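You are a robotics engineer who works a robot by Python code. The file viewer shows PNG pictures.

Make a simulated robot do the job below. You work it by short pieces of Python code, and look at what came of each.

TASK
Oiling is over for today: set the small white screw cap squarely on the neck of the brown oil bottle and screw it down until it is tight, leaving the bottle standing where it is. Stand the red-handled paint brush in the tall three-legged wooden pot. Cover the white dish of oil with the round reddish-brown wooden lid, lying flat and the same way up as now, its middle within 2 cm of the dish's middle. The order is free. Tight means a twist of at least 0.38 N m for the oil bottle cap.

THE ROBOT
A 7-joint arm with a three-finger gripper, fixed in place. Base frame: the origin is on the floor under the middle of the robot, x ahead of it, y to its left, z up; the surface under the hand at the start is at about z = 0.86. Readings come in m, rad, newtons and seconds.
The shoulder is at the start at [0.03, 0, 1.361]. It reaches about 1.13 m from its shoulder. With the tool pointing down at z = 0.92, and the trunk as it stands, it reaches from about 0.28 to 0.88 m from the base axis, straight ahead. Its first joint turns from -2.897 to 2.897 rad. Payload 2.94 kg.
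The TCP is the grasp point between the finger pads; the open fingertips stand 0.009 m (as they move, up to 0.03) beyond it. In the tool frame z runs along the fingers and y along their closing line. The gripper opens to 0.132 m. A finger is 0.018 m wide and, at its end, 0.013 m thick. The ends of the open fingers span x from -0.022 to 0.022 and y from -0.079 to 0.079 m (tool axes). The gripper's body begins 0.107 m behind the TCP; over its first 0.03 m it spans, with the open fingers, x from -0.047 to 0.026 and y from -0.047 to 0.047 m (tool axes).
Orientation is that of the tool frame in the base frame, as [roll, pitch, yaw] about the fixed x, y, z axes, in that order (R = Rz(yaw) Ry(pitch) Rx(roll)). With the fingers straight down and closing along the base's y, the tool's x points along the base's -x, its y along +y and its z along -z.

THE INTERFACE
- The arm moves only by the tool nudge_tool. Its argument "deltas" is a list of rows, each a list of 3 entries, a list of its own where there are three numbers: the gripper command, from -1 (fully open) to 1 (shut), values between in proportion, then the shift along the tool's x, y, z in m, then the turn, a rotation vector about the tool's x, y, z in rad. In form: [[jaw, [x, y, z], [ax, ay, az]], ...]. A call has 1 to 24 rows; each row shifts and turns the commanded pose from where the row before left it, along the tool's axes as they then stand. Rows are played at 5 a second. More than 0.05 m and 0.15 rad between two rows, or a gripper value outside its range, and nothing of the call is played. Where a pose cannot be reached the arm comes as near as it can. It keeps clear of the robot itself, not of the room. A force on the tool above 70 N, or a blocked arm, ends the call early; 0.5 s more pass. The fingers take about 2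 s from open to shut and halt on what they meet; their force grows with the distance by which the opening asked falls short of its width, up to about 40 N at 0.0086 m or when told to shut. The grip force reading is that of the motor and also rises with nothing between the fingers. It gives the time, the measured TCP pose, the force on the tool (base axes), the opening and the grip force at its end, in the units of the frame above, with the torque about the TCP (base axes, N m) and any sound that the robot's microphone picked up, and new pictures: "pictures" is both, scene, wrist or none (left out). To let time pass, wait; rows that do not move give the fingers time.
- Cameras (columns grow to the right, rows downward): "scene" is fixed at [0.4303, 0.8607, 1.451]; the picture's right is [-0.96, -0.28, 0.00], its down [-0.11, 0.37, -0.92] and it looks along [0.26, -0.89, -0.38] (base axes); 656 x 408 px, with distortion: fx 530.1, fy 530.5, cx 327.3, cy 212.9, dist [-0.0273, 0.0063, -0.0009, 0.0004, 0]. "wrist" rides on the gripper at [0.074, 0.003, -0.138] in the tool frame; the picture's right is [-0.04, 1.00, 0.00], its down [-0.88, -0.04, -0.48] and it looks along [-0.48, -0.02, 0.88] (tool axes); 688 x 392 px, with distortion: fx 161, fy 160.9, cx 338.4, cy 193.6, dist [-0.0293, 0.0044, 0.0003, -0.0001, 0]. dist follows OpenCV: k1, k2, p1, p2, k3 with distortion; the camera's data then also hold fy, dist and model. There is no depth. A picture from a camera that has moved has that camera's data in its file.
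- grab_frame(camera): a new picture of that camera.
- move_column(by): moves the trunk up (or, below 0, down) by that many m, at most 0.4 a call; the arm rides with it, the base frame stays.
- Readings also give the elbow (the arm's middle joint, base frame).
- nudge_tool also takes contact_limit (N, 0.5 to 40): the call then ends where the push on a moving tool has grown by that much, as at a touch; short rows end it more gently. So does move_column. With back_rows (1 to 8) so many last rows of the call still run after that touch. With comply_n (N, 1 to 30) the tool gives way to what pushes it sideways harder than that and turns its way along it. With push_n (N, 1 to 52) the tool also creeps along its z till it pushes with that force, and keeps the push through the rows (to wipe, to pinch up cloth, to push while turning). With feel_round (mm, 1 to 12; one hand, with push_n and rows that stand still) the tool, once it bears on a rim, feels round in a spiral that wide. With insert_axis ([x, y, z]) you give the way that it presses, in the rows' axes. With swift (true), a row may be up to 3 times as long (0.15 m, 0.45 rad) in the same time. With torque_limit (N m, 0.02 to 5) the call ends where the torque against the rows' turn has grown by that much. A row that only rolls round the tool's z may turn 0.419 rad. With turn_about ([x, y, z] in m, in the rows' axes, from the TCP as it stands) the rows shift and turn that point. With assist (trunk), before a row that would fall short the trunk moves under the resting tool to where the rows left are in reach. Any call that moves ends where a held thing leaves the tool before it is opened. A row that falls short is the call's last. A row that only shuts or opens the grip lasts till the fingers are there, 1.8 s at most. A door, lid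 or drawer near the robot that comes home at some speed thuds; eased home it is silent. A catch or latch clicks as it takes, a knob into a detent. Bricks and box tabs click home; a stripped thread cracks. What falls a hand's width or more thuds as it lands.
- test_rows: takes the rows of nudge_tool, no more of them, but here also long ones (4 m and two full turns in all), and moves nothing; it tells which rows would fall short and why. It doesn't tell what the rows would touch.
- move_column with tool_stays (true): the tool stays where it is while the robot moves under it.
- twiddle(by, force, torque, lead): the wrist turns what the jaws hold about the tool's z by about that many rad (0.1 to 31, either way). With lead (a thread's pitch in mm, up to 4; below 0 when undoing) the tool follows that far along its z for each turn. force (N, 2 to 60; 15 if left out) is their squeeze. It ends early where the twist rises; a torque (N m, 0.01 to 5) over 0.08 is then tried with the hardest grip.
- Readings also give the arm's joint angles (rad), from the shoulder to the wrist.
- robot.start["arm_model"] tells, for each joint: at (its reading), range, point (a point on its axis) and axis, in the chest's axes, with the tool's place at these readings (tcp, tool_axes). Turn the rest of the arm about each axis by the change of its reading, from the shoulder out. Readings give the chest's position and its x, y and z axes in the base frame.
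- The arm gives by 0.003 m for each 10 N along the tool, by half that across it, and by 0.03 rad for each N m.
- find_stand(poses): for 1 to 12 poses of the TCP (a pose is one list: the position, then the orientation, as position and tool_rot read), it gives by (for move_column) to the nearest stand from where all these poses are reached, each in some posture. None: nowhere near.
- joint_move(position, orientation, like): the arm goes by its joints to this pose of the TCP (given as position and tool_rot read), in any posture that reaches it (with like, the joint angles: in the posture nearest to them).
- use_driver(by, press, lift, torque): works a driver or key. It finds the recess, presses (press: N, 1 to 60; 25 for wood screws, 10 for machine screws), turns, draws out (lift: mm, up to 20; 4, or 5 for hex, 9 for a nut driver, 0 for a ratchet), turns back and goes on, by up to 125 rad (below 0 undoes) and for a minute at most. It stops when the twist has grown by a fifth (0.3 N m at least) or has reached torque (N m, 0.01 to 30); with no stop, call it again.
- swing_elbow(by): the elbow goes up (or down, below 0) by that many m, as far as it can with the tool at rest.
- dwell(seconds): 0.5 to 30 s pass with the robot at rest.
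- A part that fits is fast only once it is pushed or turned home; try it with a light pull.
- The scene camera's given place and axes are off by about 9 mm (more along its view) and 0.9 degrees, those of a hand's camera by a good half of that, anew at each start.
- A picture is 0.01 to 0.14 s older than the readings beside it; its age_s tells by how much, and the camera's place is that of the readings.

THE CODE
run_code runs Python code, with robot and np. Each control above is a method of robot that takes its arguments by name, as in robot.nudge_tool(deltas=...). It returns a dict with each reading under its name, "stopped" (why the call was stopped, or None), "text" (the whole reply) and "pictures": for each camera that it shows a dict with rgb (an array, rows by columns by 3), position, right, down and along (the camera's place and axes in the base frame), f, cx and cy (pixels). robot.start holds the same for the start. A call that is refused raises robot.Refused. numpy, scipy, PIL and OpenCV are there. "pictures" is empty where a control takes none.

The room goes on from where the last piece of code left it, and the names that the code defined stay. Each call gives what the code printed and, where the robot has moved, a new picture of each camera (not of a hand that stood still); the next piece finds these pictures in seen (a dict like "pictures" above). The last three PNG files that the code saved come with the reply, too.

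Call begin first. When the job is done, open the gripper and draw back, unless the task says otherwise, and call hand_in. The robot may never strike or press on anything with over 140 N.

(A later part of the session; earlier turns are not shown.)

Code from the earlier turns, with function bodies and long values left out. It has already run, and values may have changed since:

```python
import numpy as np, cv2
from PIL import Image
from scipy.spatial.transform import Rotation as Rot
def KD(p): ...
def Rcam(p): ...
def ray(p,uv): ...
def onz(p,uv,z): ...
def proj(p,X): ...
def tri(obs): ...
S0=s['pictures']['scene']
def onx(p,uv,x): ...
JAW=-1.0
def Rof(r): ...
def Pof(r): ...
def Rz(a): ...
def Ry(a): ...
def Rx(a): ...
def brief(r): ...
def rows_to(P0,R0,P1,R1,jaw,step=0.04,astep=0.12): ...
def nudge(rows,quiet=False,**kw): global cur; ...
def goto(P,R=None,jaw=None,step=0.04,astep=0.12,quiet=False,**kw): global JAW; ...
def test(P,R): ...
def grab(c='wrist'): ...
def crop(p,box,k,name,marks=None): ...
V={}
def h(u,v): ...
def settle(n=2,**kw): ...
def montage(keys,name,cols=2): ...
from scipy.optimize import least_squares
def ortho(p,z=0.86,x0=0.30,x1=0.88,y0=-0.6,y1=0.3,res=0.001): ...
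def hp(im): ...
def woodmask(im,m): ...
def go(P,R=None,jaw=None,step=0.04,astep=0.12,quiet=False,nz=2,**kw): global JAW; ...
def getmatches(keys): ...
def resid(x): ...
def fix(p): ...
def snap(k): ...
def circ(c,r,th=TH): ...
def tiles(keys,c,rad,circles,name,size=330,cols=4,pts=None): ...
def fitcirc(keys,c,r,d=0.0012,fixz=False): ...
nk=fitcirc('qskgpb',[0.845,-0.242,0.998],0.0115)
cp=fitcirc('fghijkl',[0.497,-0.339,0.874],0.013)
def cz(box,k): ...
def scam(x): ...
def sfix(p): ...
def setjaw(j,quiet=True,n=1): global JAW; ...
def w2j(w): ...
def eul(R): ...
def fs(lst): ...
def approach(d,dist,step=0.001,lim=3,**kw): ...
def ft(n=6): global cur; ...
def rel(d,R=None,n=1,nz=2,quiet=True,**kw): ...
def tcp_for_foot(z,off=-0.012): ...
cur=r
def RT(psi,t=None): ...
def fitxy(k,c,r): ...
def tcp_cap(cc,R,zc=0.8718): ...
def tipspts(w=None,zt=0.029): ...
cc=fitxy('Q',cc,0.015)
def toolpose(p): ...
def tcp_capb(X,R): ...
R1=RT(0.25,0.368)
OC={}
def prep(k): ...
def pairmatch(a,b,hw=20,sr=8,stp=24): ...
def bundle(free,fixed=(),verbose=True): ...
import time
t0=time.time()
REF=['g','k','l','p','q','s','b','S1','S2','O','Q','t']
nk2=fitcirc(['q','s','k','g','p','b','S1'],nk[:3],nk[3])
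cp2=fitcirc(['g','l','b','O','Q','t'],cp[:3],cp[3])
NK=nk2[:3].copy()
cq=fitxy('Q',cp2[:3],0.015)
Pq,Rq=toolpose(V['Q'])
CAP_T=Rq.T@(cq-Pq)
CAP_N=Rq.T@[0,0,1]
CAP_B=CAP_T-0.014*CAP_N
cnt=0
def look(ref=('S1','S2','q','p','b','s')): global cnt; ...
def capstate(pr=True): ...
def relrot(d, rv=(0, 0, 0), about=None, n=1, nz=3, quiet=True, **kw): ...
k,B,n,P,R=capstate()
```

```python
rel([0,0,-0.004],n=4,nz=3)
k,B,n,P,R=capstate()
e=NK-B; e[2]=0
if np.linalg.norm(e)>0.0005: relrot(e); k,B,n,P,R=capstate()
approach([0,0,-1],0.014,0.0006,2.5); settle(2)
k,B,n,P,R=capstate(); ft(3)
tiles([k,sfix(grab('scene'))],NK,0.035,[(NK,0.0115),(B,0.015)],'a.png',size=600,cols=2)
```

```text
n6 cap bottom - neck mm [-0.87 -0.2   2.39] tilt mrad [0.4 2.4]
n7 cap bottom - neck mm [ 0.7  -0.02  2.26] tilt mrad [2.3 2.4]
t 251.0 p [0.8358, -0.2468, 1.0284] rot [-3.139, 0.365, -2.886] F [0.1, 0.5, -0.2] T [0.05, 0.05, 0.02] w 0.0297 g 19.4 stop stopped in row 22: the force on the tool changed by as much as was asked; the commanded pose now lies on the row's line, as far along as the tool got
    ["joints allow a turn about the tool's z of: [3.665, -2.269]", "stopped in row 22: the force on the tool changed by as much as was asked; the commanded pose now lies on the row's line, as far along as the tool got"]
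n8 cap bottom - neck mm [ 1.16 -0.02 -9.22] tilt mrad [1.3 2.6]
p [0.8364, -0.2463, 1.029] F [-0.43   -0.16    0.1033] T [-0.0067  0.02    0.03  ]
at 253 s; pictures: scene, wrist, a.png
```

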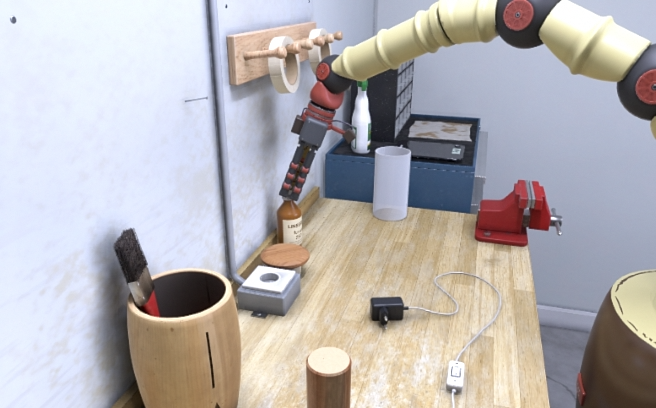

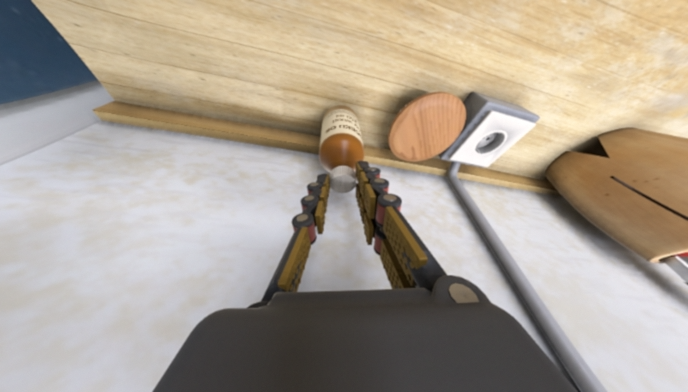

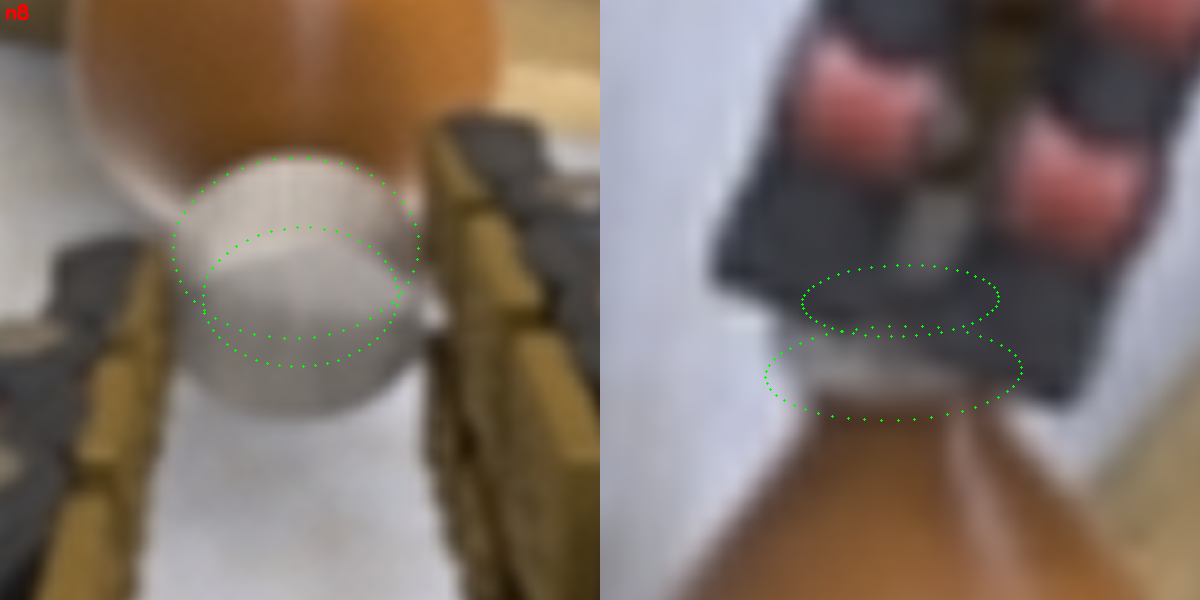

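```python
RBOT=0.029
def unwrap(p,c=None):
    c=NK if c is None else c
    a=np.radians(np.arange(90,270,0.5)); z=np.arange(0.965,0.862,-0.0004)
    A_,Z=np.meshgrid(a,z); X=np.stack([c[0]+RBOT*np.cos(A_),c[1]+RBOT*np.sin(A_),Z],-1).reshape(-1,3)
    uv=proj(p,X).astype(np.float32).reshape(len(z),len(a),2)
    return cv2.remap(p['rgb'],uv[...,0],uv[...,1],cv2.INTER_CUBIC)
U0=unwrap(V['n5'])
def label_angle(k,c=None):
    U=unwrap(V[k],c); g=lambda u:(lambda f:f-cv2.GaussianBlur(f,(0,0),14))(cv2.cvtColor(u,cv2.COLOR_RGB2GRAY).astype(np.float32))
    m=cv2.matchTemplate(g(U)[20:220],g(U0)[40:200,120:250],cv2.TM_CCOEFF_NORMED); i,j=np.unravel_index(m.argmax(),m.shape)
    return (j-120)*0.5,round(float(m.max()),2)
print([label_angle(k) for k in ['n8','S1','q','p']])
def ftq(n=3):
    global cur
    F=[];T=[]
    for i in range(n):
        r=robot.dwell(seconds=0.5); cur=r; F.append(r.get('mean force',r['wrist_force']));T.append(r['wrist_torque'])
    F=np.mean(F,0);T=np.mean(T,0)
    Tc=T-np.cross(Rof(cur)@CAP_B,F)   # about the cap
    return F,Tc
def psi_now(): R=Rof(cur); return float(np.arctan2(-R[0,1],R[1,1]))
def status(tag=''):
    k,B,n,P,R=capstate(False); F,T=ftq()
    print(tag,k,'psi %.3f'%psi_now(),'cap',np.round((B-NK)*1000,1),'tilt',np.round(n[:2]*1000),'F',np.round(F,1),'T',np.round(T,3),'w',cur['width'],'g',cur['grasp_force'],'lab',label_angle(k)); return k,B,n,F,T
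relrot([-0.0006,0,-0.0012]); k,B,n,F,T=status('press')
for i in range(5):
    d=np.r_[np.clip(F[:2]/8000,-0.0006,0.0006),np.clip((F[2]-4)/4000,-0.001,0.001)]
    r=relrot(d,[0,0,-0.1],CAP_B,n=4,torque_limit=0.15)
    k,B,n,F,T=status(str(r['stopped']))
    if r['stopped'] or np.linalg.norm(F[:2])>4: break
Image.fromarray(np.hstack([U0,unwrap(V['S1']),unwrap(V[k])])).save('b.png')
tiles([k,sfix(grab('scene'))],NK,0.035,[(NK,0.0115),(B,0.015)],'a.png',size=600,cols=2)
```

```text
[(np.float64(0.0), 0.94), (np.float64(0.5), 0.85), (np.float64(0.5), 0.92), (np.float64(1.5), 0.9)]
press n9 psi 0.252 cap [ 0.4  0.4 -9.3] tilt [-1. -2.] F [ 0.6 -0.6  2.7] T [-0.128 -0.01  -0.008] w 0.0297 g 18.8 lab (np.float64(-1.0), 0.93)
None n10 psi 0.153 cap [ 0.6 -0.7 -9.7] tilt [-2.  0.] F [ 0.3 -1.2  3.6] T [-0.091  0.022  0.021] w 0.0297 g 18.7 lab (np.float64(-2.0), 0.93)
None n11 psi 0.052 cap [-0.5 -0.  -9.6] tilt [-3.  2.] F [ 0.2 -0.8  3.1] T [-0.01   0.019  0.023] w 0.0297 g 19.1 lab (np.float64(-5.0), 0.94)
None n12 psi -0.046 cap [ 0.5  0.9 -9.6] tilt [-3. -0.] F [0.4 0.5 3.1] T [-0.036  0.004 -0.002] w 0.0297 g 18.8 lab (np.float64(-12.0), 0.92)
None n13 psi -0.149 cap [ 0.6  0.9 -9.7] tilt [-7.  3.] F [ 0.3 -1.   4.7] T [-0.02   0.039  0.025] w 0.0297 g 19.4 lab (np.float64(-12.5), 0.93)
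None n14 psi -0.247 cap [ 0.3  1.1 -9.8] tilt [-3.  2.] F [-0.3  0.4  4.9] T [-0.024  0.011  0.02 ] w 0.0297 g 18.8 lab (np.float64(-14.0), 0.91)
at 271 s; pictures: scene, wrist, b.png, a.png
```

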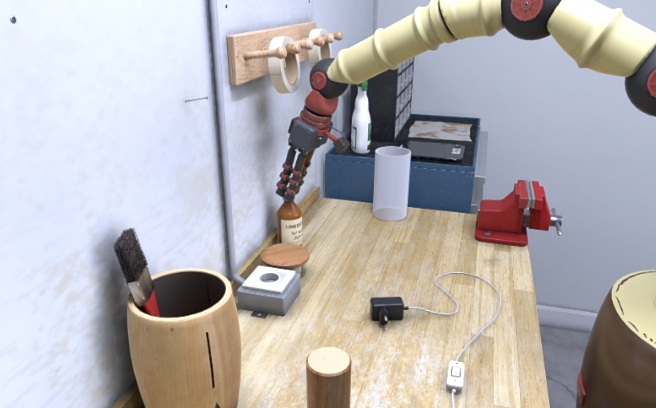

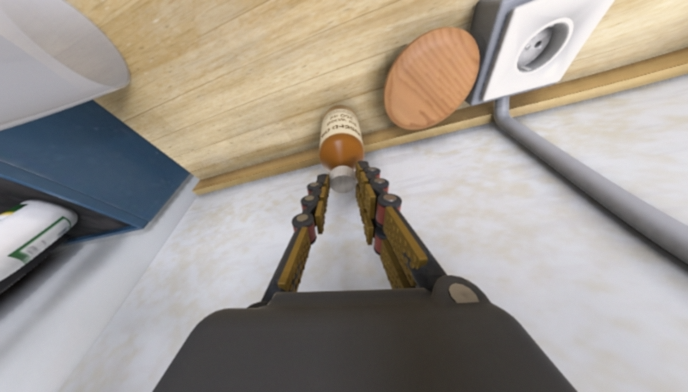

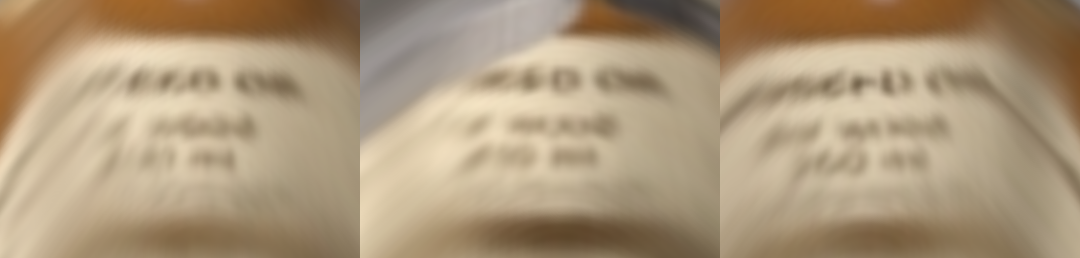

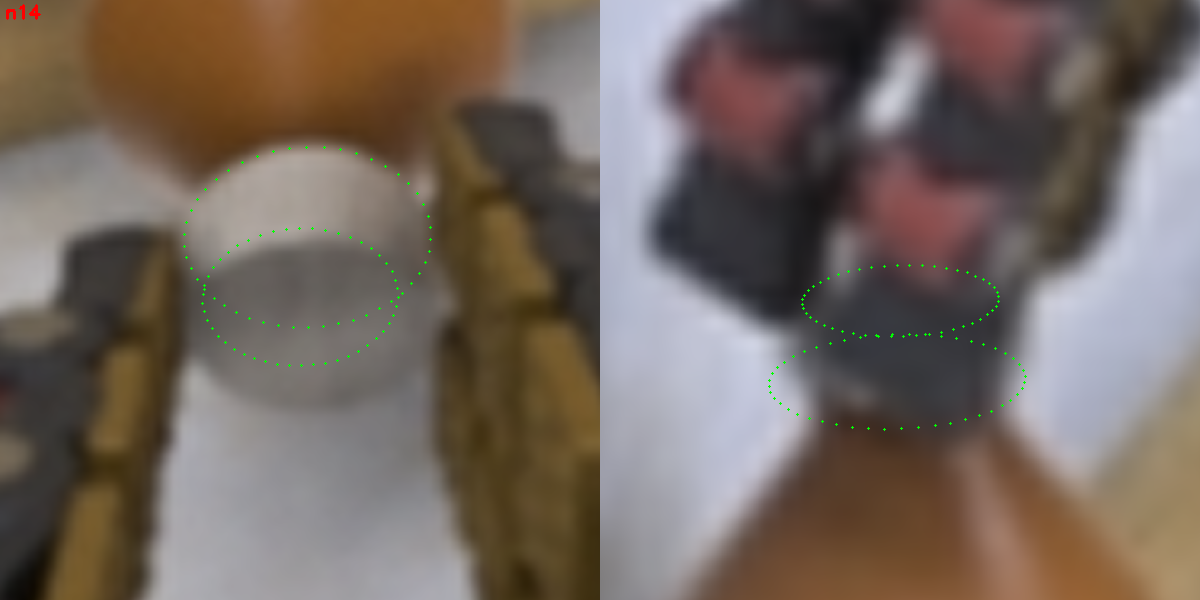

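```python
CAP_N=np.array([-np.sin(0.37),0,-np.cos(0.37)])
CAP_B_old=CAP_B.copy()
relrot([0,0,0.0012]); print(ftq())
setjaw(w2j(0.042),quiet=False,n=2)
k,P,R=look(); ct=fitxy(k,NK+[0,0,0.0045],0.015); print('cap top',(ct-NK)*1000, label_angle(k))
CAP_M=np.array([0,0.0003,0.020]); CAP_B=CAP_M-0.007*CAP_N; CAP_T=CAP_M+0.007*CAP_N
test(ct-RT(0.72)@CAP_T,RT(0.72))
relrot([0,0,0],[0,0,0.72-psi_now()],CAP_B_old,n=14,contact_limit=3,quiet=False)
k,P,R=look(); ct=fitxy(k,NK+[0,0,0.0045],0.015); print('cap top',(ct-NK)*1000,'err',(ct-(P+R@CAP_T))*1000,R@CAP_N, label_angle(k))
tiles([k],NK,0.04,[(ct,0.015)],'a.png',size=600,cols=1)
crop(sfix(grab('scene')),(220,10,440,270),4,'b.png'); print(cur['joint angles'])
```

```text
(array([0.1 , 0.13, 3.07]), array([-0.0199, -0.0117,  0.0049]))
t 274.1 p [0.8342, -0.2392, 1.0275] rot [-3.138, 0.372, 2.897] F [0.3, 0.2, -0.5] T [0.01, 0.01, 0.02] w 0.0417 g 0.0 stop None
    ['mean force: [0.07, 0.08, 1.04]', "joints allow a turn about the tool's z of: [2.967, -2.793]"]
cap top [1.17   0.4864 4.5   ] (np.float64(-14.0), 0.93)
every row is in reach
t 277.7 p [0.8375, -0.2509, 1.0287] rot [3.139, 0.376, -2.423] F [0.4, -0.7, -0.5] T [-0.04, 0.02, -0.01] w 0.0417 g 0.0 stop None
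    ['mean force: [0.12, -0.13, 0.17]', "joints allow a turn about the tool's z of: [4.189, -1.745]"]
cap top [0.3412 1.8688 4.5   ] err [ 3.2215  4.1364 -9.8304] [-0.0037 -0.0036  1.    ] (np.float64(8.5), 0.69)
[0.407, 0.874, 0.176, 0.85, 0.382, 1.098, -1.279]
at 278 s; pictures: scene, wrist, a.png, b.png
```

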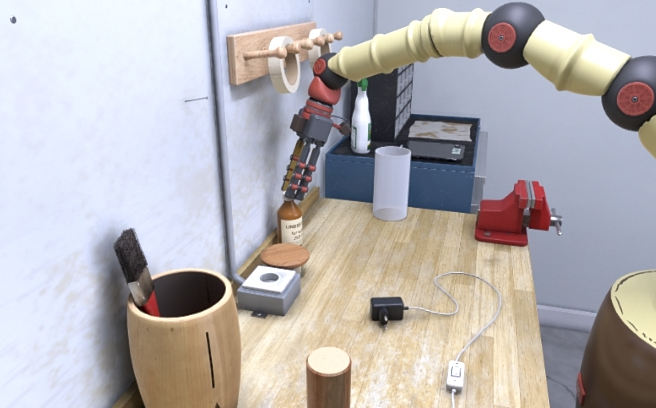

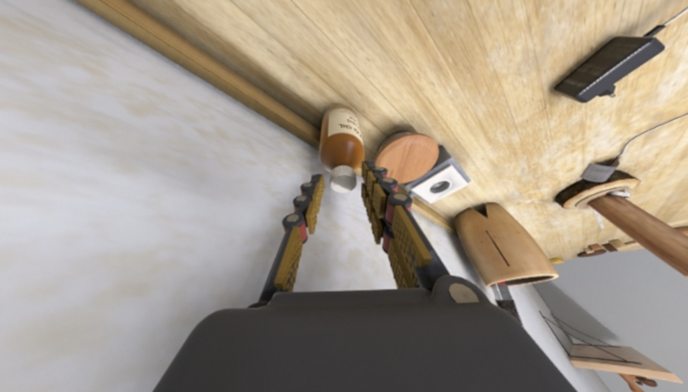

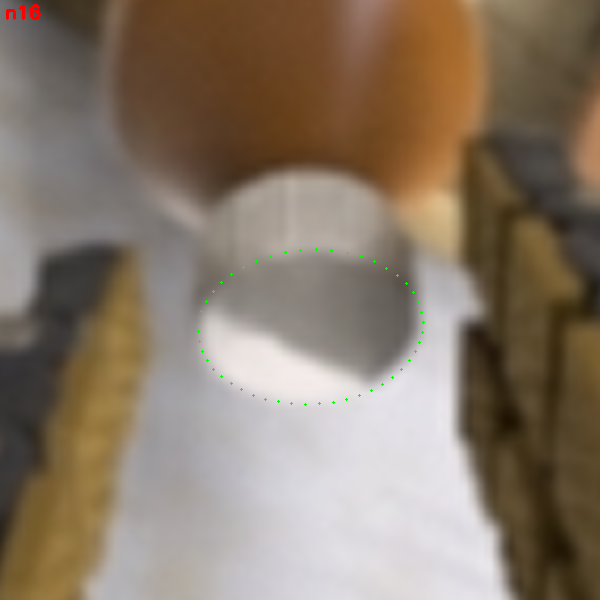

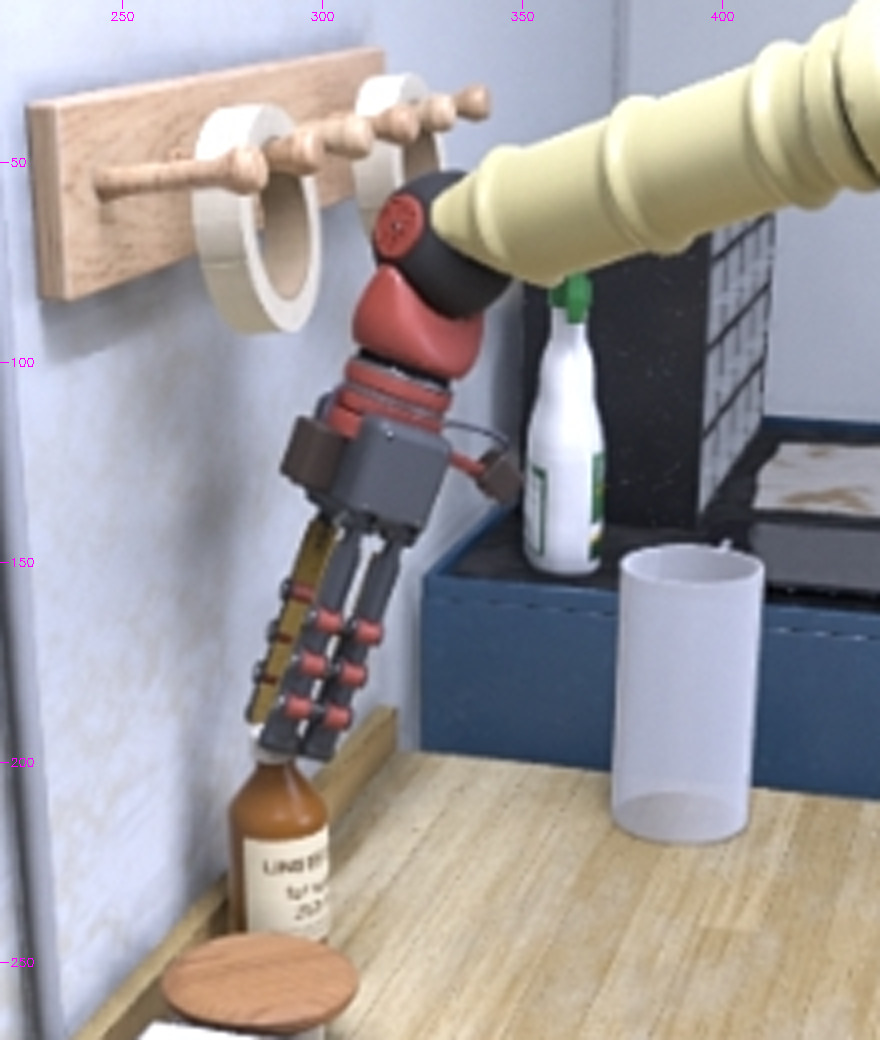

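```python
def scene_label():
    p=sfix(grab('scene')); im=p['rgb'].astype(float)
    # left edge of the label and left edge of the bottle, sub-pixel, over a few rows
    rows=im[224:238,272:300].mean(0); g=rows[:,1]; bl=rows[:,2]
    i0=int(np.argmin(bl[:14])); mid=(g[i0:i0+3].min()+g[i0:].max())/2
    j=i0+int(np.argmax(g[i0:]>mid)); le=j-1+(mid-g[j-1])/(g[j]-g[j-1])
    mb=(bl[:3].mean()+bl[i0])/2; j=int(np.argmax(bl<mb)); be=j-1+(bl[j-1]-mb)/(bl[j-1]-bl[j])
    rp=13.0; return round(float(np.degrees(np.arcsin(np.clip((le-be-rp)/rp,-1,1)))),1),round(272+be,2)
_g=grab
grab=lambda c='wrist':S0
L0=scene_label(); grab=_g; print('start',L0,'now',scene_label())
def center_on_cap(ztop,tol=0.0005,its=4):
    global CT
    for it in range(its):
        k,P,R=look(); ct=fitxy(k,np.array([CT[0],CT[1],ztop]),0.015); e=ct-(P+R@CAP_T); n=R@CAP_N
        print(' center',k,'cap',np.round((ct-NK)*1000,1),'err',np.round(e*1000,1),'tilt',np.round(n[:2]*1000))
        CT=ct
        if np.linalg.norm(e[:2])<tol and abs(e[2])<0.0012: break
        if it<its-1: relrot(e*(1 if np.linalg.norm(e)>0.002 else 0.6),np.cross(n,[0,0,1])*0.6,CAP_M,n=max(1,int(np.linalg.norm(e)/0.002)))
    return k
CT=ct
k=center_on_cap(NK[2]+0.0045,its=5)
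tiles([k],NK,0.04,[(CT,0.015)],'a.png',size=600,cols=1)
print(ftq())
```

```text
start (-37.2, np.float64(277.97)) now (-35.4, np.float64(275.64))
 center n17 cap [0.5 1.7 4.5] err [ 3.4  4.  -9.9] tilt [-4. -4.]
 center n18 cap [0.4 1.8 4.5] err [-0.4 -0.5  0.6] tilt [ 7. -2.]
 center n19 cap [0.7 1.7 4.5] err [0.2 0.3 0.1] tilt [-2.  2.]
(array([-0.04  , -0.0067, -0.01  ]), array([-0.0198,  0.0056, -0.0002]))
at 282 s; pictures: scene, wrist, a.png
```

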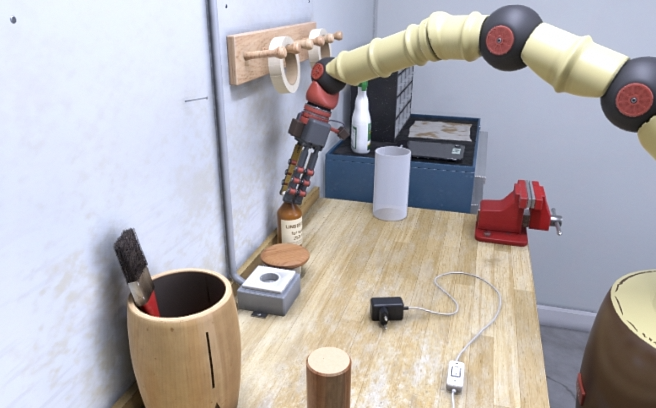

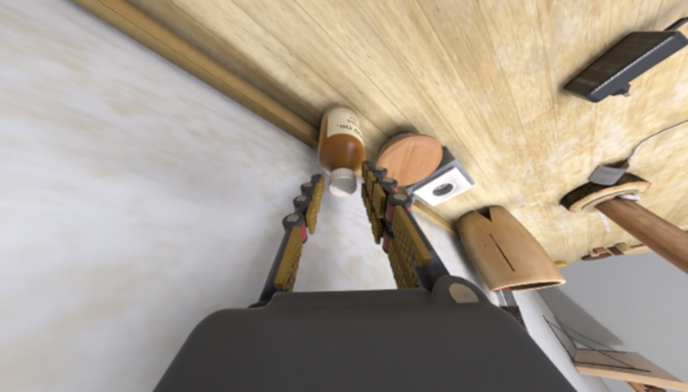

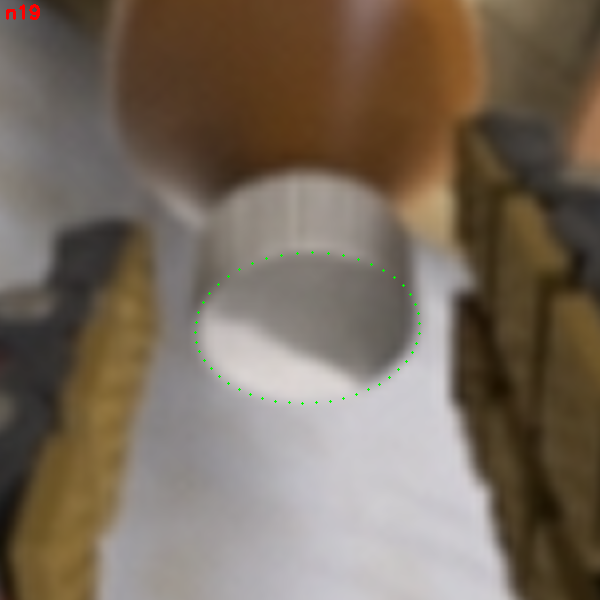

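```python
def scene_label(p=None):
    if p is None: p=grab('scene')
    im=p['rgb'].astype(float); g=im[226:238,279:302,1].mean(0); g=g+im[226:238,279:302,2].mean(0)
    lo=g[:2].min(); hi=g.max(); mid=lo+0.4*(hi-lo); j=int(np.argmax(g>mid)); le=279+j-1+(mid-g[j-1])/max(g[j]-g[j-1],1e-3)
    return round(float(np.degrees(np.arcsin(np.clip((le-290.2)/12.4,-1,1)))),1)
L0=scene_label(S0); print(L0,scene_label())
HB=0.133
def status(tag='',vis=True,n=3):
    F,T=ftq(n); M=T+np.cross([0,0,HB],F); N=F[2]+3
    s_=''
    if vis:
        k,P,R=look(); B=P+R@CAP_T; nn=R@CAP_N
        s_='%s captop %s tilt %s lab %.0f'%(k,np.round((B-NK)*1000,1),np.round(nn[:2]*1000),scene_label()-L0)
    print(tag,'psi %.3f'%psi_now(),'F',np.round(F,1),'T',np.round(T,2),'cop mm',np.round(np.array([-M[1],M[0]])/max(N,3)*1000),'w',cur['width'],'g',cur['grasp_force'],s_); return F,T,M
def comp(dF):
    # displacement of the command that changes the force ON the tool by dF
    z=Rof(cur)[:,2]; a=(dF@z)*z; return -(a*0.0003+(dF-a)*0.00015)
def correction(F,T,M,Nt,g=0.7,gl=0.7):
    dF=np.array([-M[1]/HB*gl,M[0]/HB*gl,(Nt-F[2])*g])
    d=comp(np.array([0,0,dF[2]]))+np.r_[np.clip(-dF[:2]*0.00022,-0.0008,0.0008),0]
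    return d
setjaw(w2j(0.034),n=1); setjaw(w2j(0.027),n=2); F,T,M=status('light')
setjaw(1.0,n=3); F,T,M=status('hard')
for Nt in (7,14,20,20):
    relrot(correction(F,T,M,Nt,g=1.0),n=2,nz=2); F,T,M=status('press')
```

```text
-36.1 -48.3
light psi 0.717 F [-0.1 -0.4  0.2] T [-0.05 -0.03 -0.02] cop mm [15.  4.] w 0.0297 g 10.5 n20 captop [0.3 2.2 4.3] tilt [-0.  1.] lab -10
hard psi 0.718 F [-0.3  0.   0.1] T [ 0.   -0.02 -0.02] cop mm [19. -0.] w 0.0291 g 37.2 n21 captop [0.5 2.  4.3] tilt [ 1. -0.] lab -11
press psi 0.717 F [-0.9 -0.2  3.4] T [ 0.01 -0.02 -0.  ] cop mm [23.  7.] w 0.0291 g 37.3 n22 captop [0.3 2.1 4.3] tilt [-1.  0.] lab -11
press psi 0.718 F [-1.4 -0.3  7.9] T [-0.01  0.01  0.01] cop mm [15.  3.] w 0.0291 g 37.5 n23 captop [0.3 2.1 4.3] tilt [-3.  0.] lab -11
press psi 0.719 F [-1.7 -0.8 12. ] T [-0.03  0.09  0.01] cop mm [9. 5.] w 0.0291 g 37.2 n24 captop [0.4 2.2 4.2] tilt [-4.  2.] lab -12
press psi 0.719 F [-2.9 -0.3 16.6] T [-0.    0.12 -0.03] cop mm [13.  2.] w 0.0291 g 37.4 n25 captop [0.5 2.1 4.3] tilt [-5.  1.] lab -13
at 299 s; pictures: scene, wrist
```

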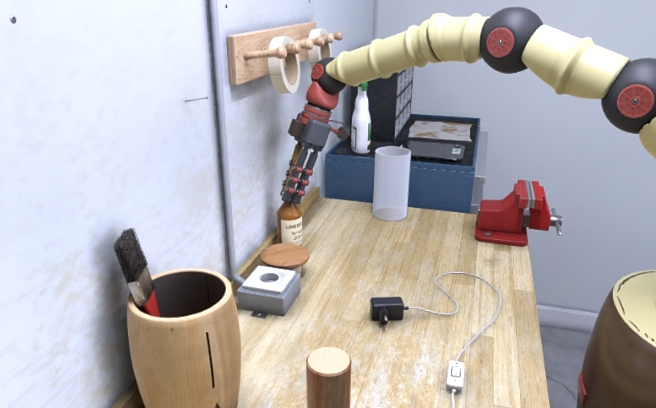

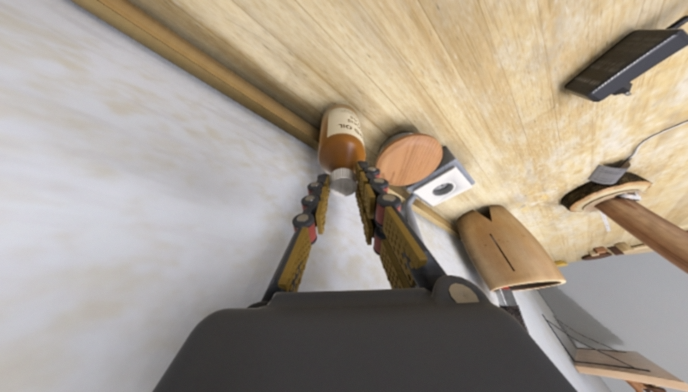

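```python
for i in range(2):
    relrot(correction(F,T,M,20,g=1.0,gl=1.0),n=1,nz=2); F,T,M=status('trim',vis=False)
def stroke(psi_end,Nt,dpsi=0.1,tmax=0.2,tl=0.2):
    global F,T,M
    while psi_now()>psi_end+0.02:
        a=min(dpsi,psi_now()-psi_end)
        about=CAP_M-Rof(cur).T@(comp(np.array([0,0,F[2]]))*[1,1,0])*0.5
        r=relrot(correction(F,T,M,Nt),[0,0,-a],about,n=max(1,int(round(a/0.02))),nz=1,torque_limit=tl)
        F,T,M=status('' if not r['stopped'] else r['stopped'][:60],n=2)
        if r['stopped'] or T[2]>tmax or np.linalg.norm(F[:2])>8: print('halt'); return False
    return True
stroke(-0.27,20)
```

```text
trim psi 0.719 F [-1.1 -0.1 18.1] T [-0.02  0.12  0.01] cop mm [ 1. -0.] w 0.0291 g 37.3 
trim psi 0.719 F [-2.4 -0.8 17.9] T [0.   0.1  0.01] cop mm [11.  5.] w 0.0291 g 37.6 
 psi 0.619 F [-1.7 -0.2 18.6] T [0.05 0.16 0.01] cop mm [3. 4.] w 0.0291 g 37.9 n26 captop [0.6 2.2 4.1] tilt [-9.  3.] lab -13
 psi 0.518 F [-3.6  0.7 17.8] T [0.03 0.15 0.  ] cop mm [16. -3.] w 0.0291 g 37.5 n27 captop [1.1 1.8 4.1] tilt [-7.  2.] lab -14
 psi 0.414 F [-2.2 -0.3 18. ] T [0.09 0.12 0.03] cop mm [8. 6.] w 0.0291 g 37.1 n28 captop [1.1 2.1 3.9] tilt [-7.  5.] lab -14
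 psi 0.324 F [-2.9  0.5 20.3] T [0.13 0.17 0.01] cop mm [9. 3.] w 0.0291 g 37.7 n29 captop [0.9 2.  4. ] tilt [-11.   6.] lab -15
 psi 0.218 F [-2.   0.1 20.5] T [0.11 0.18 0.02] cop mm [4. 4.] w 0.0291 g 36.9 n30 captop [1.  2.  3.7] tilt [-12.   7.] lab -15
 psi 0.125 F [ 0.2 -0.5 17.7] T [0.14 0.17 0.01] cop mm [-10.  10.] w 0.0291 g 36.8 n31 captop [1.  2.1 3.7] tilt [-13.   8.] lab -15
 psi 0.015 F [-0.2 -0.7 19.3] T [0.16 0.08 0.02] cop mm [-2. 11.] w 0.0291 g 37.3 n32 captop [1.3 1.9 3.3] tilt [-9. 10.] lab -15
 psi -0.080 F [-0.9  0.5 19.8] T [0.12 0.07 0.03] cop mm [2. 2.] w 0.0291 g 36.9 n33 captop [1.2 1.8 3.6] tilt [-10.   8.] lab -15
 psi -0.180 F [-1.1  0.  19.2] T [0.17 0.03 0.03] cop mm [5. 7.] w 0.0291 g 37.8 n34 captop [1.5 2.  3.3] tilt [-7. 12.] lab -15
 psi -0.271 F [-1.2  0.3 19.1] T [0.16 0.1  0.02] cop mm [3. 6.] w 0.0291 g 36.9 n35 captop [1.5 1.6 3.9] tilt [-7.  8.] lab -15
at 327 s; pictures: scene, wrist
```

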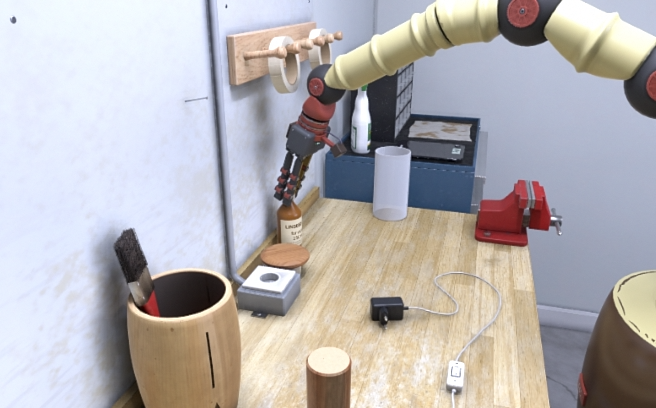

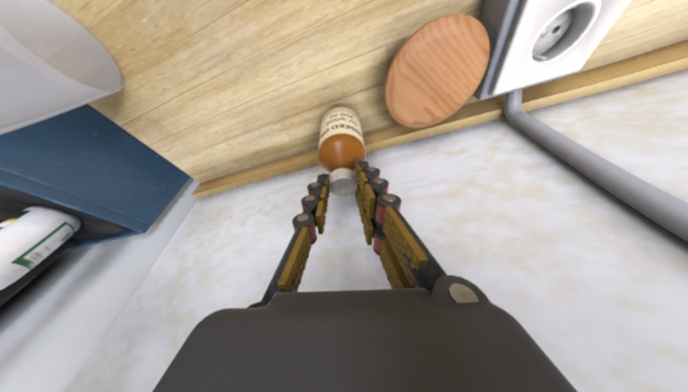

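```python
def release():
    global F,T,M
    for i in range(7):
        if F[2]<2.5 and np.linalg.norm(F[:2])<1.5: break
        relrot(correction(F,T,M,max(F[2]-9,0.5),g=1.0,gl=0.8),n=2,nz=1); F,T=ftq(2); M=T+np.cross([0,0,HB],F)
    status('unloaded',n=1)
    setjaw(w2j(0.042),n=2)
def regrip(ztop,psi=0.72,Nt=20):
    global F,T,M
    relrot([0,0,0],[0,0,psi-psi_now()],CAP_M,n=12,contact_limit=3)
    if cur['stopped']: print(cur['stopped']); return False
    k=center_on_cap(ztop,its=4)
    setjaw(w2j(0.034),n=1); setjaw(w2j(0.027),n=2); setjaw(1.0,n=2); F,T,M=status('hard',n=2)
    for i in range(9):
        relrot(correction(F,T,M,min(Nt,F[2]+8),g=1.2,gl=0.9),n=2,nz=1); F,T=ftq(2); M=T+np.cross([0,0,HB],F)
        if F[2]>Nt-2.5 and np.linalg.norm(M[:2])/(F[2]+3)<0.01: break
    F,T,M=status('pressed',n=2); return True
release()
if regrip(NK[2]+0.0038):
    ok=stroke(-0.27,18,dpsi=0.125)
    if ok:
        release()
        if regrip(NK[2]+0.0033): stroke(-0.27,18,dpsi=0.125)
```

```text
unloaded psi -0.270 F [ 1.1 -0.9  2.5] T [ 0.04 -0.11 -0.06] cop mm [-6. 28.] w 0.0291 g 37.7 n36 captop [-1.3  2.1  3.8] tilt [-0.  7.] lab -8
 center n37 cap [-1.8  2.9  3.8] err [-0.9  1.1  1.9] tilt [-4.  9.]
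 center n38 cap [-1.8  3.1  3.8] err [0.4 0.2 0.9] tilt [-5.  8.]
hard psi 0.726 F [-0.1  0.1 -0.2] T [-0.01 -0.   -0.01] cop mm [ 3. -5.] w 0.0292 g 36.7 n39 captop [-2.1  3.5  2.8] tilt [0. 5.] lab -8
pressed psi 0.724 F [-2.7 -0.6 19.3] T [ 0.01  0.22 -0.01] cop mm [6. 4.] w 0.0292 g 37.1 n40 captop [-1.5  3.4  2.5] tilt [-8.  6.] lab -9
 psi 0.596 F [-3.5  0.5 16.6] T [0.   0.18 0.05] cop mm [15. -3.] w 0.0292 g 37.2 n41 captop [-1.3  3.1  2.4] tilt [-8.  4.] lab -9
 psi 0.474 F [-0.5  0.1 16.4] T [0.08 0.15 0.01] cop mm [-4.  3.] w 0.0292 g 36.6 n42 captop [-1.3  3.2  2.1] tilt [-8.  8.] lab -9
 psi 0.350 F [-3.5  0.1 17.5] T [0.1  0.17 0.03] cop mm [14.  4.] w 0.0292 g 37.2 n43 captop [-1.1  3.   2.3] tilt [-7.  8.] lab -10
 psi 0.224 F [-0.9 -0.8 15.9] T [0.13 0.15 0.03] cop mm [-2. 13.] w 0.0292 g 36.9 n44 captop [-1.   3.1  1.9] tilt [-7. 10.] lab -10
 psi 0.106 F [-1.7  0.1 18.5] T [0.13 0.19 0.03] cop mm [2. 5.] w 0.0292 g 37.0 n45 captop [-0.8  2.9  1.8] tilt [-7. 10.] lab -10
 psi -0.024 F [-1.1  0.2 16.9] T [0.14 0.12 0.02] cop mm [1. 6.] w 0.0292 g 36.7 n46 captop [-0.6  2.8  1.6] tilt [-6. 11.] lab -10
 psi -0.148 F [-3.   0.5 18.1] T [0.15 0.11 0.03] cop mm [14.  4.] w 0.0292 g 36.6 n47 captop [-0.6  2.7  1.8] tilt [-5. 11.] lab -11
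 psi -0.271 F [ 0.   1.6 17.5] T [0.15 0.17 0.03] cop mm [-8. -3.] w 0.0292 g 36.9 n48 captop [-0.9  2.3  2.2] tilt [-7.  9.] lab -11
unloaded psi -0.269 F [ 1.  -0.3  2.7] T [ 0.1  -0.07 -0.01] cop mm [-11.  25.] w 0.0292 g 37.1 n49 captop [-3.3  2.4  1.8] tilt [-2. 10.] lab -5
 center n50 cap [-3.4  3.1  3.3] err [ 0.7 -0.2  1.7] tilt [-4.  8.]
 center n51 cap [-3.5  3.1  3.3] err [-0.1  0.8  1. ] tilt [-4.  8.]
 center n52 cap [-3.3  3.1  3.3] err [0.3 0.1 0. ] tilt [-1. -1.]
hard psi 0.716 F [0.1 0.1 0. ] T [-0.02  0.03 -0.01] cop mm [-17. -14.] w 0.0294 g 37.2 n53 captop [-3.   2.9  3.2] tilt [-5. -3.] lab -8
pressed psi 0.716 F [-3.  -0.2 18.5] T [0.01 0.2  0.03] cop mm [9. 1.] w 0.0294 g 37.1 n54 captop [-1.5  3.   2.5] tilt [-9. -4.] lab -9
 psi 0.592 F [-1.  -1.3 18.5] T [0.06 0.19 0.04] cop mm [-3. 11.] w 0.0294 g 36.9 n55 captop [-1.6  3.1  2.3] tilt [-11.   0.] lab -9
 psi 0.465 F [-2.9  0.3 19.8] T [0.11 0.21 0.03] cop mm [8. 3.] w 0.0294 g 37.6 n56 captop [-1.2  2.9  2.2] tilt [-10.  -0.] lab -10
 psi 0.345 F [-1.4 -0.2 16.9] T [0.11 0.13 0.01] cop mm [3. 7.] w 0.0294 g 36.7 n57 captop [-1.2  2.9  2.2] tilt [-11.   2.] lab -10
 psi 0.218 F [-1.5 -0.2 17.1] T [0.14 0.12 0.05] cop mm [4. 8.] w 0.0294 g 36.8 n58 captop [-1.   2.9  2. ] tilt [-10.   4.] lab -11
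 psi 0.097 F [-0.7 -0.9 16.5] T [0.17 0.14 0.03] cop mm [-2. 15.] w 0.0294 g 37.3 n59 captop [-0.9  2.9  1.8] tilt [-11.   5.] lab -11
 psi -0.033 F [-1.  -0.8 17.1] T [0.2  0.14 0.05] cop mm [-1. 16.] w 0.0294 g 37.4 n60 captop [-0.9  2.8  1.7] tilt [-13.   7.] lab -11
 psi -0.157 F [-2.3 -0.  17.5] T [0.2  0.1  0.02] cop mm [10. 10.] w 0.0294 g 37.4 n61 captop [-0.7  2.5  2. ] tilt [-12.   5.] lab -11
 psi -0.271 F [-0.1  0.7 16.6] T [0.21 0.13 0.04] cop mm [-6.  6.] w 0.0294 g 37.3 n62 captop [-1.   2.5  1.9] tilt [-15.   8.] lab -11
at 433 s; pictures: scene, wrist
```

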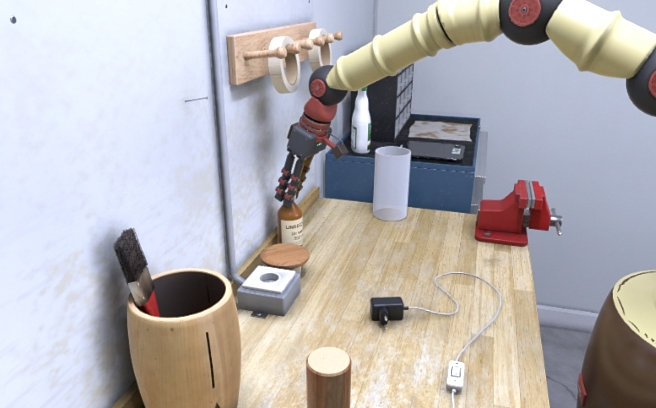

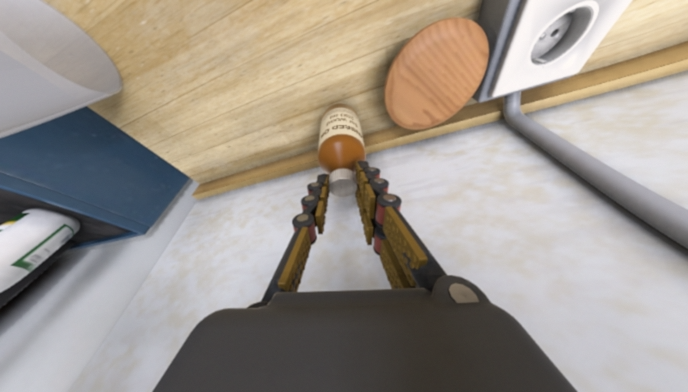

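```python
RADIAL=np.array([0.96,-0.28,0])
def comp(dF): return dF[2]*(-0.00008*RADIAL+np.array([0,0,-0.00040]))
def stroke(psi_end,Nt,dpsi=0.1,tmax=0.12,tl=0.15):
    global F,T,M
    while psi_now()>psi_end+0.02:
        a=min(dpsi,psi_now()-psi_end)
        r=relrot(correction(F,T,M,Nt),[0,0,-a],CAP_M,n=max(1,int(round(a/0.02))),nz=1,torque_limit=tl)
        F,T,M=status('' if not r['stopped'] else r['stopped'][:60],n=2)
        if r['stopped'] or T[2]>tmax or np.linalg.norm(F[:2])>8: print('halt'); return False
    return True
release()
if regrip(NK[2]+0.0027):
    ok=stroke(-0.27,20,dpsi=0.125)
    if ok:
        release()
        if regrip(NK[2]+0.0022): stroke(-0.27,20,dpsi=0.125)
```

```text
unloaded psi -0.270 F [0.2 0.2 0.3] T [ 0.11 -0.06  0.04] cop mm [12. 27.] w 0.0294 g 37.0 n63 captop [0.1 2.  2. ] tilt [-3.  4.] lab -12
 center n64 cap [-1.   2.9  2.7] err [0.2 1.6 0.2] tilt [1. 3.]
 center n65 cap [-0.9  2.7  2.7] err [-0.6  0.9  0.3] tilt [1. 3.]
 center n66 cap [-1.   2.7  2.7] err [-0.6 -0.1  0.4] tilt [-6. -1.]
 center n67 cap [-1.   2.9  2.7] err [-0.2  1.1  0.1] tilt [4. 1.]
hard psi 0.718 F [ 0.  -0.4  0.3] T [-0.03 -0.04 -0.03] cop mm [11.  7.] w 0.0296 g 36.5 n68 captop [-0.9  2.8  2.8] tilt [-2. -3.] lab -12
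pressed psi 0.721 F [-1.2 -0.5 20.9] T [ 0.01  0.15 -0.01] cop mm [-0.  3.] w 0.0296 g 35.9 n69 captop [-1.1  2.5  2.4] tilt [-10.  -4.] lab -11
 psi 0.597 F [-0.4  0.5 18.1] T [0.1  0.14 0.01] cop mm [-4.  2.] w 0.0296 g 36.2 n70 captop [-1.   2.5  2.2] tilt [-11.  -1.] lab -11
 psi 0.470 F [-2.3  0.6 21.6] T [0.1  0.16 0.04] cop mm [6. 1.] w 0.0296 g 35.7 n71 captop [-0.8  2.3  2.1] tilt [-13.   1.] lab -12
 psi 0.347 F [-0.2 -1.4 19.6] T [0.02 0.11 0.02] cop mm [-3.  9.] w 0.0296 g 36.1 n72 captop [-1.   2.4  2. ] tilt [-14.   2.] lab -12
 psi 0.220 F [ 0.2 -0.1 17.6] T [0.13 0.05 0.02] cop mm [-4.  7.] w 0.0296 g 36.2 n73 captop [-0.9  2.5  1.8] tilt [-13.   7.] lab -13
 psi 0.094 F [-2.1 -1.  20.6] T [0.03 0.05 0.02] cop mm [10.  7.] w 0.0296 g 36.0 n74 captop [-0.5  2.4  1.6] tilt [-10.   6.] lab -13
 psi -0.028 F [-1.3 -0.2 19. ] T [0.14 0.1  0.04] cop mm [4. 7.] w 0.0296 g 36.0 n75 captop [-0.4  2.6  1.5] tilt [-12.  11.] lab -14
 psi -0.158 F [-1.9  0.1 19.7] T [0.06 0.06 0.02] cop mm [8. 2.] w 0.0296 g 35.7 n76 captop [-0.5  2.2  1.7] tilt [-12.   8.] lab -14
 psi -0.268 F [-1.   0.5 18.3] T [ 0.08 -0.04  0.04] cop mm [8. 0.] w 0.0296 g 35.7 n77 captop [-0.3  2.1  1.6] tilt [-7. 11.] lab -14
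unloaded psi -0.268 F [ 0.5 -0.   0.7] T [ 0.03 -0.09  0.01] cop mm [8. 9.] w 0.0296 g 36.0 n78 captop [-0.2  2.1  1.7] tilt [6. 7.] lab -13
 center n79 cap [-1.5  2.8  2.2] err [-0.4  0.8  0.9] tilt [-5. 11.]
 center n80 cap [-1.5  2.9  2.2] err [-0.7  0.2  0.4] tilt [-4. 11.]
 center n81 cap [-1.6  3.   2.2] err [ 0.3 -0.2  0.6] tilt [0. 1.]
hard psi 0.716 F [ 0.2 -0.2  0.1] T [ 0.   -0.02 -0.01] cop mm [-1.  9.] w 0.0297 g 36.4 n82 captop [-1.7  2.7  1.9] tilt [ 3. -1.] lab -9
pressed psi 0.718 F [-0.8 -0.  19.3] T [-0.01  0.19 -0.01] cop mm [-4. -0.] w 0.0297 g 36.2 n83 captop [-1.7  2.5  1.6] tilt [-4. -2.] lab -9
stopped in row 6: the torque grew by the amount asked; the c psi 0.631 F [ 0.5 -0.   0.3] T [-0.01 -0.02  0.  ] cop mm [-13.  -2.] w 0.0297 g 36.1 n84 captop [-1.2  1.9  1.8] tilt [-5. -2.] lab -11
halt
at 517 s; pictures: scene, wrist
```

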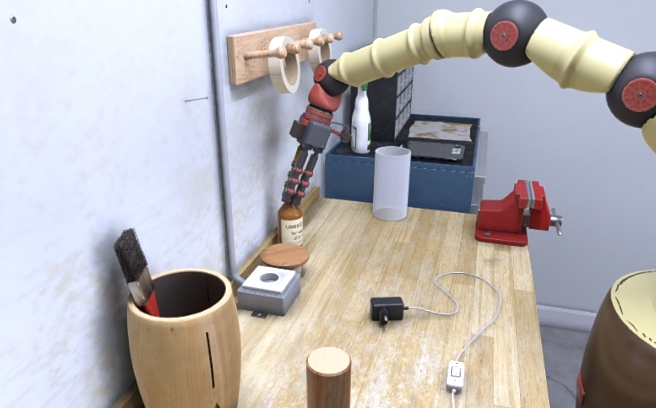

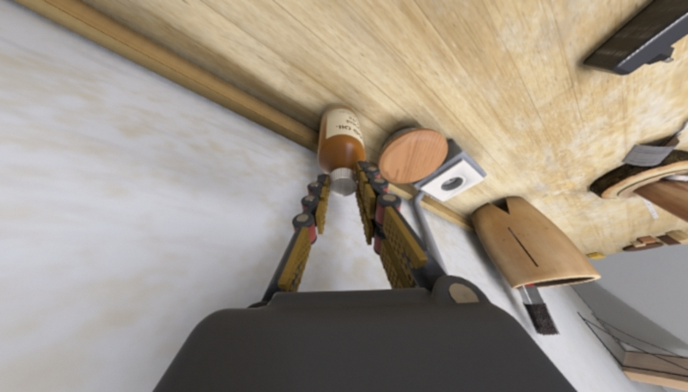

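```python
def press(Nt):
    global F,T,M
    F,T=ftq(2); M=T+np.cross([0,0,HB],F)
    for i in range(12):
        relrot(correction(F,T,M,min(Nt,F[2]+8),g=1.1,gl=0.8),n=2,nz=1); F,T=ftq(2); M=T+np.cross([0,0,HB],F)
        if F[2]>Nt-2.5 and np.linalg.norm(M[:2])/(F[2]+3)<0.008: break
    F,T,M=status('pressed',n=3)
def tighten(Nt,Ttarget,nmax,da=0.02):
    global F,T,M
    for i in range(nmax):
        relrot(correction(F,T,M,Nt,g=0.6,gl=0.6),[0,0,-da],CAP_M,n=2,nz=1)
        F,T,M=status('',n=3)
        if T[2]>=Ttarget or np.linalg.norm(F[:2])>9 or cur['stopped']: break
press(32)
tighten(32,0.47,8)
```

```text
pressed psi 0.629 F [-0.4 -0.8 29.7] T [-0.04  0.16  0.01] cop mm [-3.  2.] w 0.0297 g 35.8 n85 captop [-0.7  1.6  1.4] tilt [-20.   1.] lab -12
 psi 0.610 F [-0.3 -0.8 29.8] T [-0.05  0.12  0.11] cop mm [-2.  2.] w 0.0297 g 36.2 n86 captop [-0.5  1.6  1.2] tilt [-18.  -0.] lab -13
 psi 0.592 F [-0.9 -0.9 30.9] T [-0.04  0.14  0.15] cop mm [-1.  2.] w 0.0297 g 35.6 n87 captop [-0.4  1.6  1.2] tilt [-21.   2.] lab -13
 psi 0.575 F [-1.1 -0.6 30.5] T [-0.05  0.09  0.15] cop mm [2. 1.] w 0.0297 g 35.7 n88 captop [-0.4  1.6  1.3] tilt [-20.   2.] lab -14
 psi 0.554 F [ 0.8 -0.2 31.3] T [-0.07  0.11  0.17] cop mm [-6. -1.] w 0.0297 g 35.6 n89 captop [-0.7  1.6  1.4] tilt [-23.   2.] lab -14
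 psi 0.533 F [-1.1 -0.7 31.4] T [-0.08  0.11  0.19] cop mm [1. 0.] w 0.0297 g 36.1 n90 captop [-0.4  1.6  1.2] tilt [-21.   2.] lab -14
 psi 0.514 F [-0.7 -0.7 30.9] T [-0.07  0.13  0.19] cop mm [-1.  1.] w 0.0297 g 36.3 n91 captop [-0.3  1.6  1. ] tilt [-22.   3.] lab -15
 psi 0.493 F [-1.1 -0.2 30.2] T [-0.06  0.15  0.21] cop mm [-0. -1.] w 0.0297 g 35.5 n92 captop [-0.5  1.6  1.2] tilt [-24.   3.] lab -15
 psi 0.474 F [ 0.7  0.1 31.5] T [-0.04  0.14  0.22] cop mm [-7. -1.] w 0.0297 g 36.3 n93 captop [-0.3  1.6  0.8] tilt [-23.   3.] lab -16
at 547 s; pictures: scene, wrist
```

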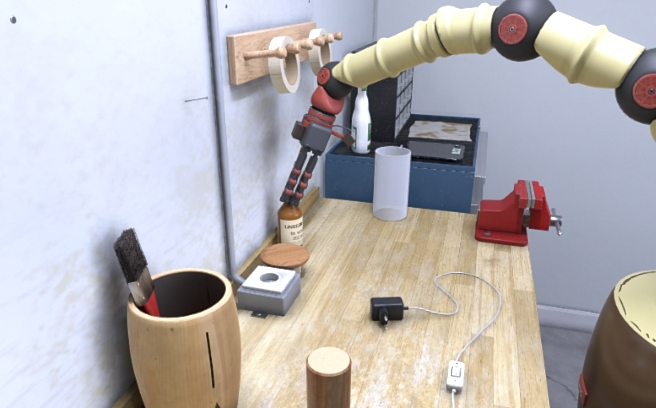

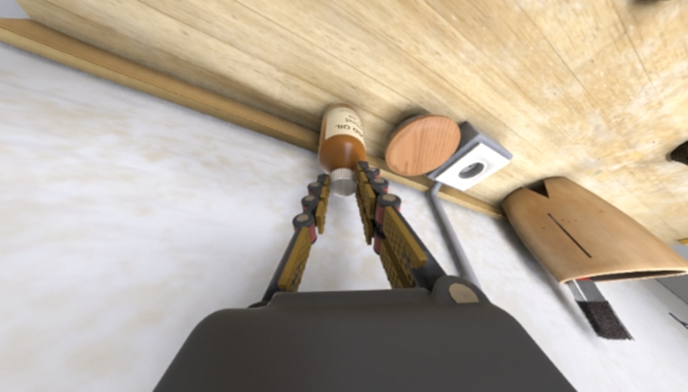

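```python
def unwrap2(p,c):
    a=np.radians(np.arange(100,290,0.5)); z=np.arange(0.955,0.875,-0.0004)
    A_,Z=np.meshgrid(a,z); X=np.stack([c[0]+RBOT*np.cos(A_),c[1]+RBOT*np.sin(A_),Z],-1).reshape(-1,3)
    uv=proj(p,X).astype(np.float32).reshape(len(z),len(a),2)
    return cv2.remap(p['rgb'],uv[...,0],uv[...,1],cv2.INTER_CUBIC)
def rel_label(k0,k1):
    c=NK+[-0.0005,0.0018,0]
    g=lambda u:(lambda f:f-cv2.GaussianBlur(f,(0,0),10))(cv2.cvtColor(u,cv2.COLOR_RGB2GRAY).astype(np.float32))
    m=cv2.matchTemplate(g(unwrap2(V[k1],c))[10:150,60:290],g(unwrap2(V[k0],c))[20:140,110:240],cv2.TM_CCOEFF_NORMED); i,j=np.unravel_index(m.argmax(),m.shape)
    return float((j-50)*0.5),round(float(m.max()),2)
print([rel_label('n85','n%d'%i) for i in range(86,94)])
c0=cnt
tighten(36,0.47,5,da=0.04)
print([rel_label('n85','n%d'%i) for i in range(c0+1,cnt+1)])
```

```text
[(0.0, 0.96), (-0.5, 0.96), (-1.0, 0.95), (-1.5, 0.93), (-1.5, 0.92), (-2.0, 0.91), (-2.5, 0.91), (-3.5, 0.91)]
 psi 0.437 F [ 0.7 -0.  33.5] T [-0.05  0.2   0.21] cop mm [-8. -1.] w 0.0297 g 35.7 n94 captop [-0.7  1.2  1.2] tilt [-28.   4.] lab -17
 psi 0.390 F [-2.9 -0.8 34.8] T [0.02 0.2  0.22] cop mm [5. 3.] w 0.0297 g 35.5 n95 captop [-0.3  1.5  1.1] tilt [-25.   8.] lab -20
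 psi 0.353 F [-0.3 -0.9 35. ] T [0.02 0.23 0.24] cop mm [-5.  3.] w 0.0297 g 35.6 n96 captop [-0.6  1.6  1.1] tilt [-29.   9.] lab -21
 psi 0.313 F [-0.8 -0.8 35. ] T [0.06 0.18 0.22] cop mm [-2.  4.] w 0.0297 g 35.3 n97 captop [-0.7  1.7  1.2] tilt [-28.  12.] lab -20
 psi 0.273 F [-0.7 -0.7 34.4] T [0.09 0.12 0.24] cop mm [-1.  5.] w 0.0297 g 35.9 n98 captop [-0.5  1.7  0.8] tilt [-26.  14.] lab -12
[(-5.0, 0.9), (-7.0, 0.89), (-9.0, 0.91), (-11.5, 0.91), (-13.5, 0.9)]
at 558 s; pictures: scene, wrist
```

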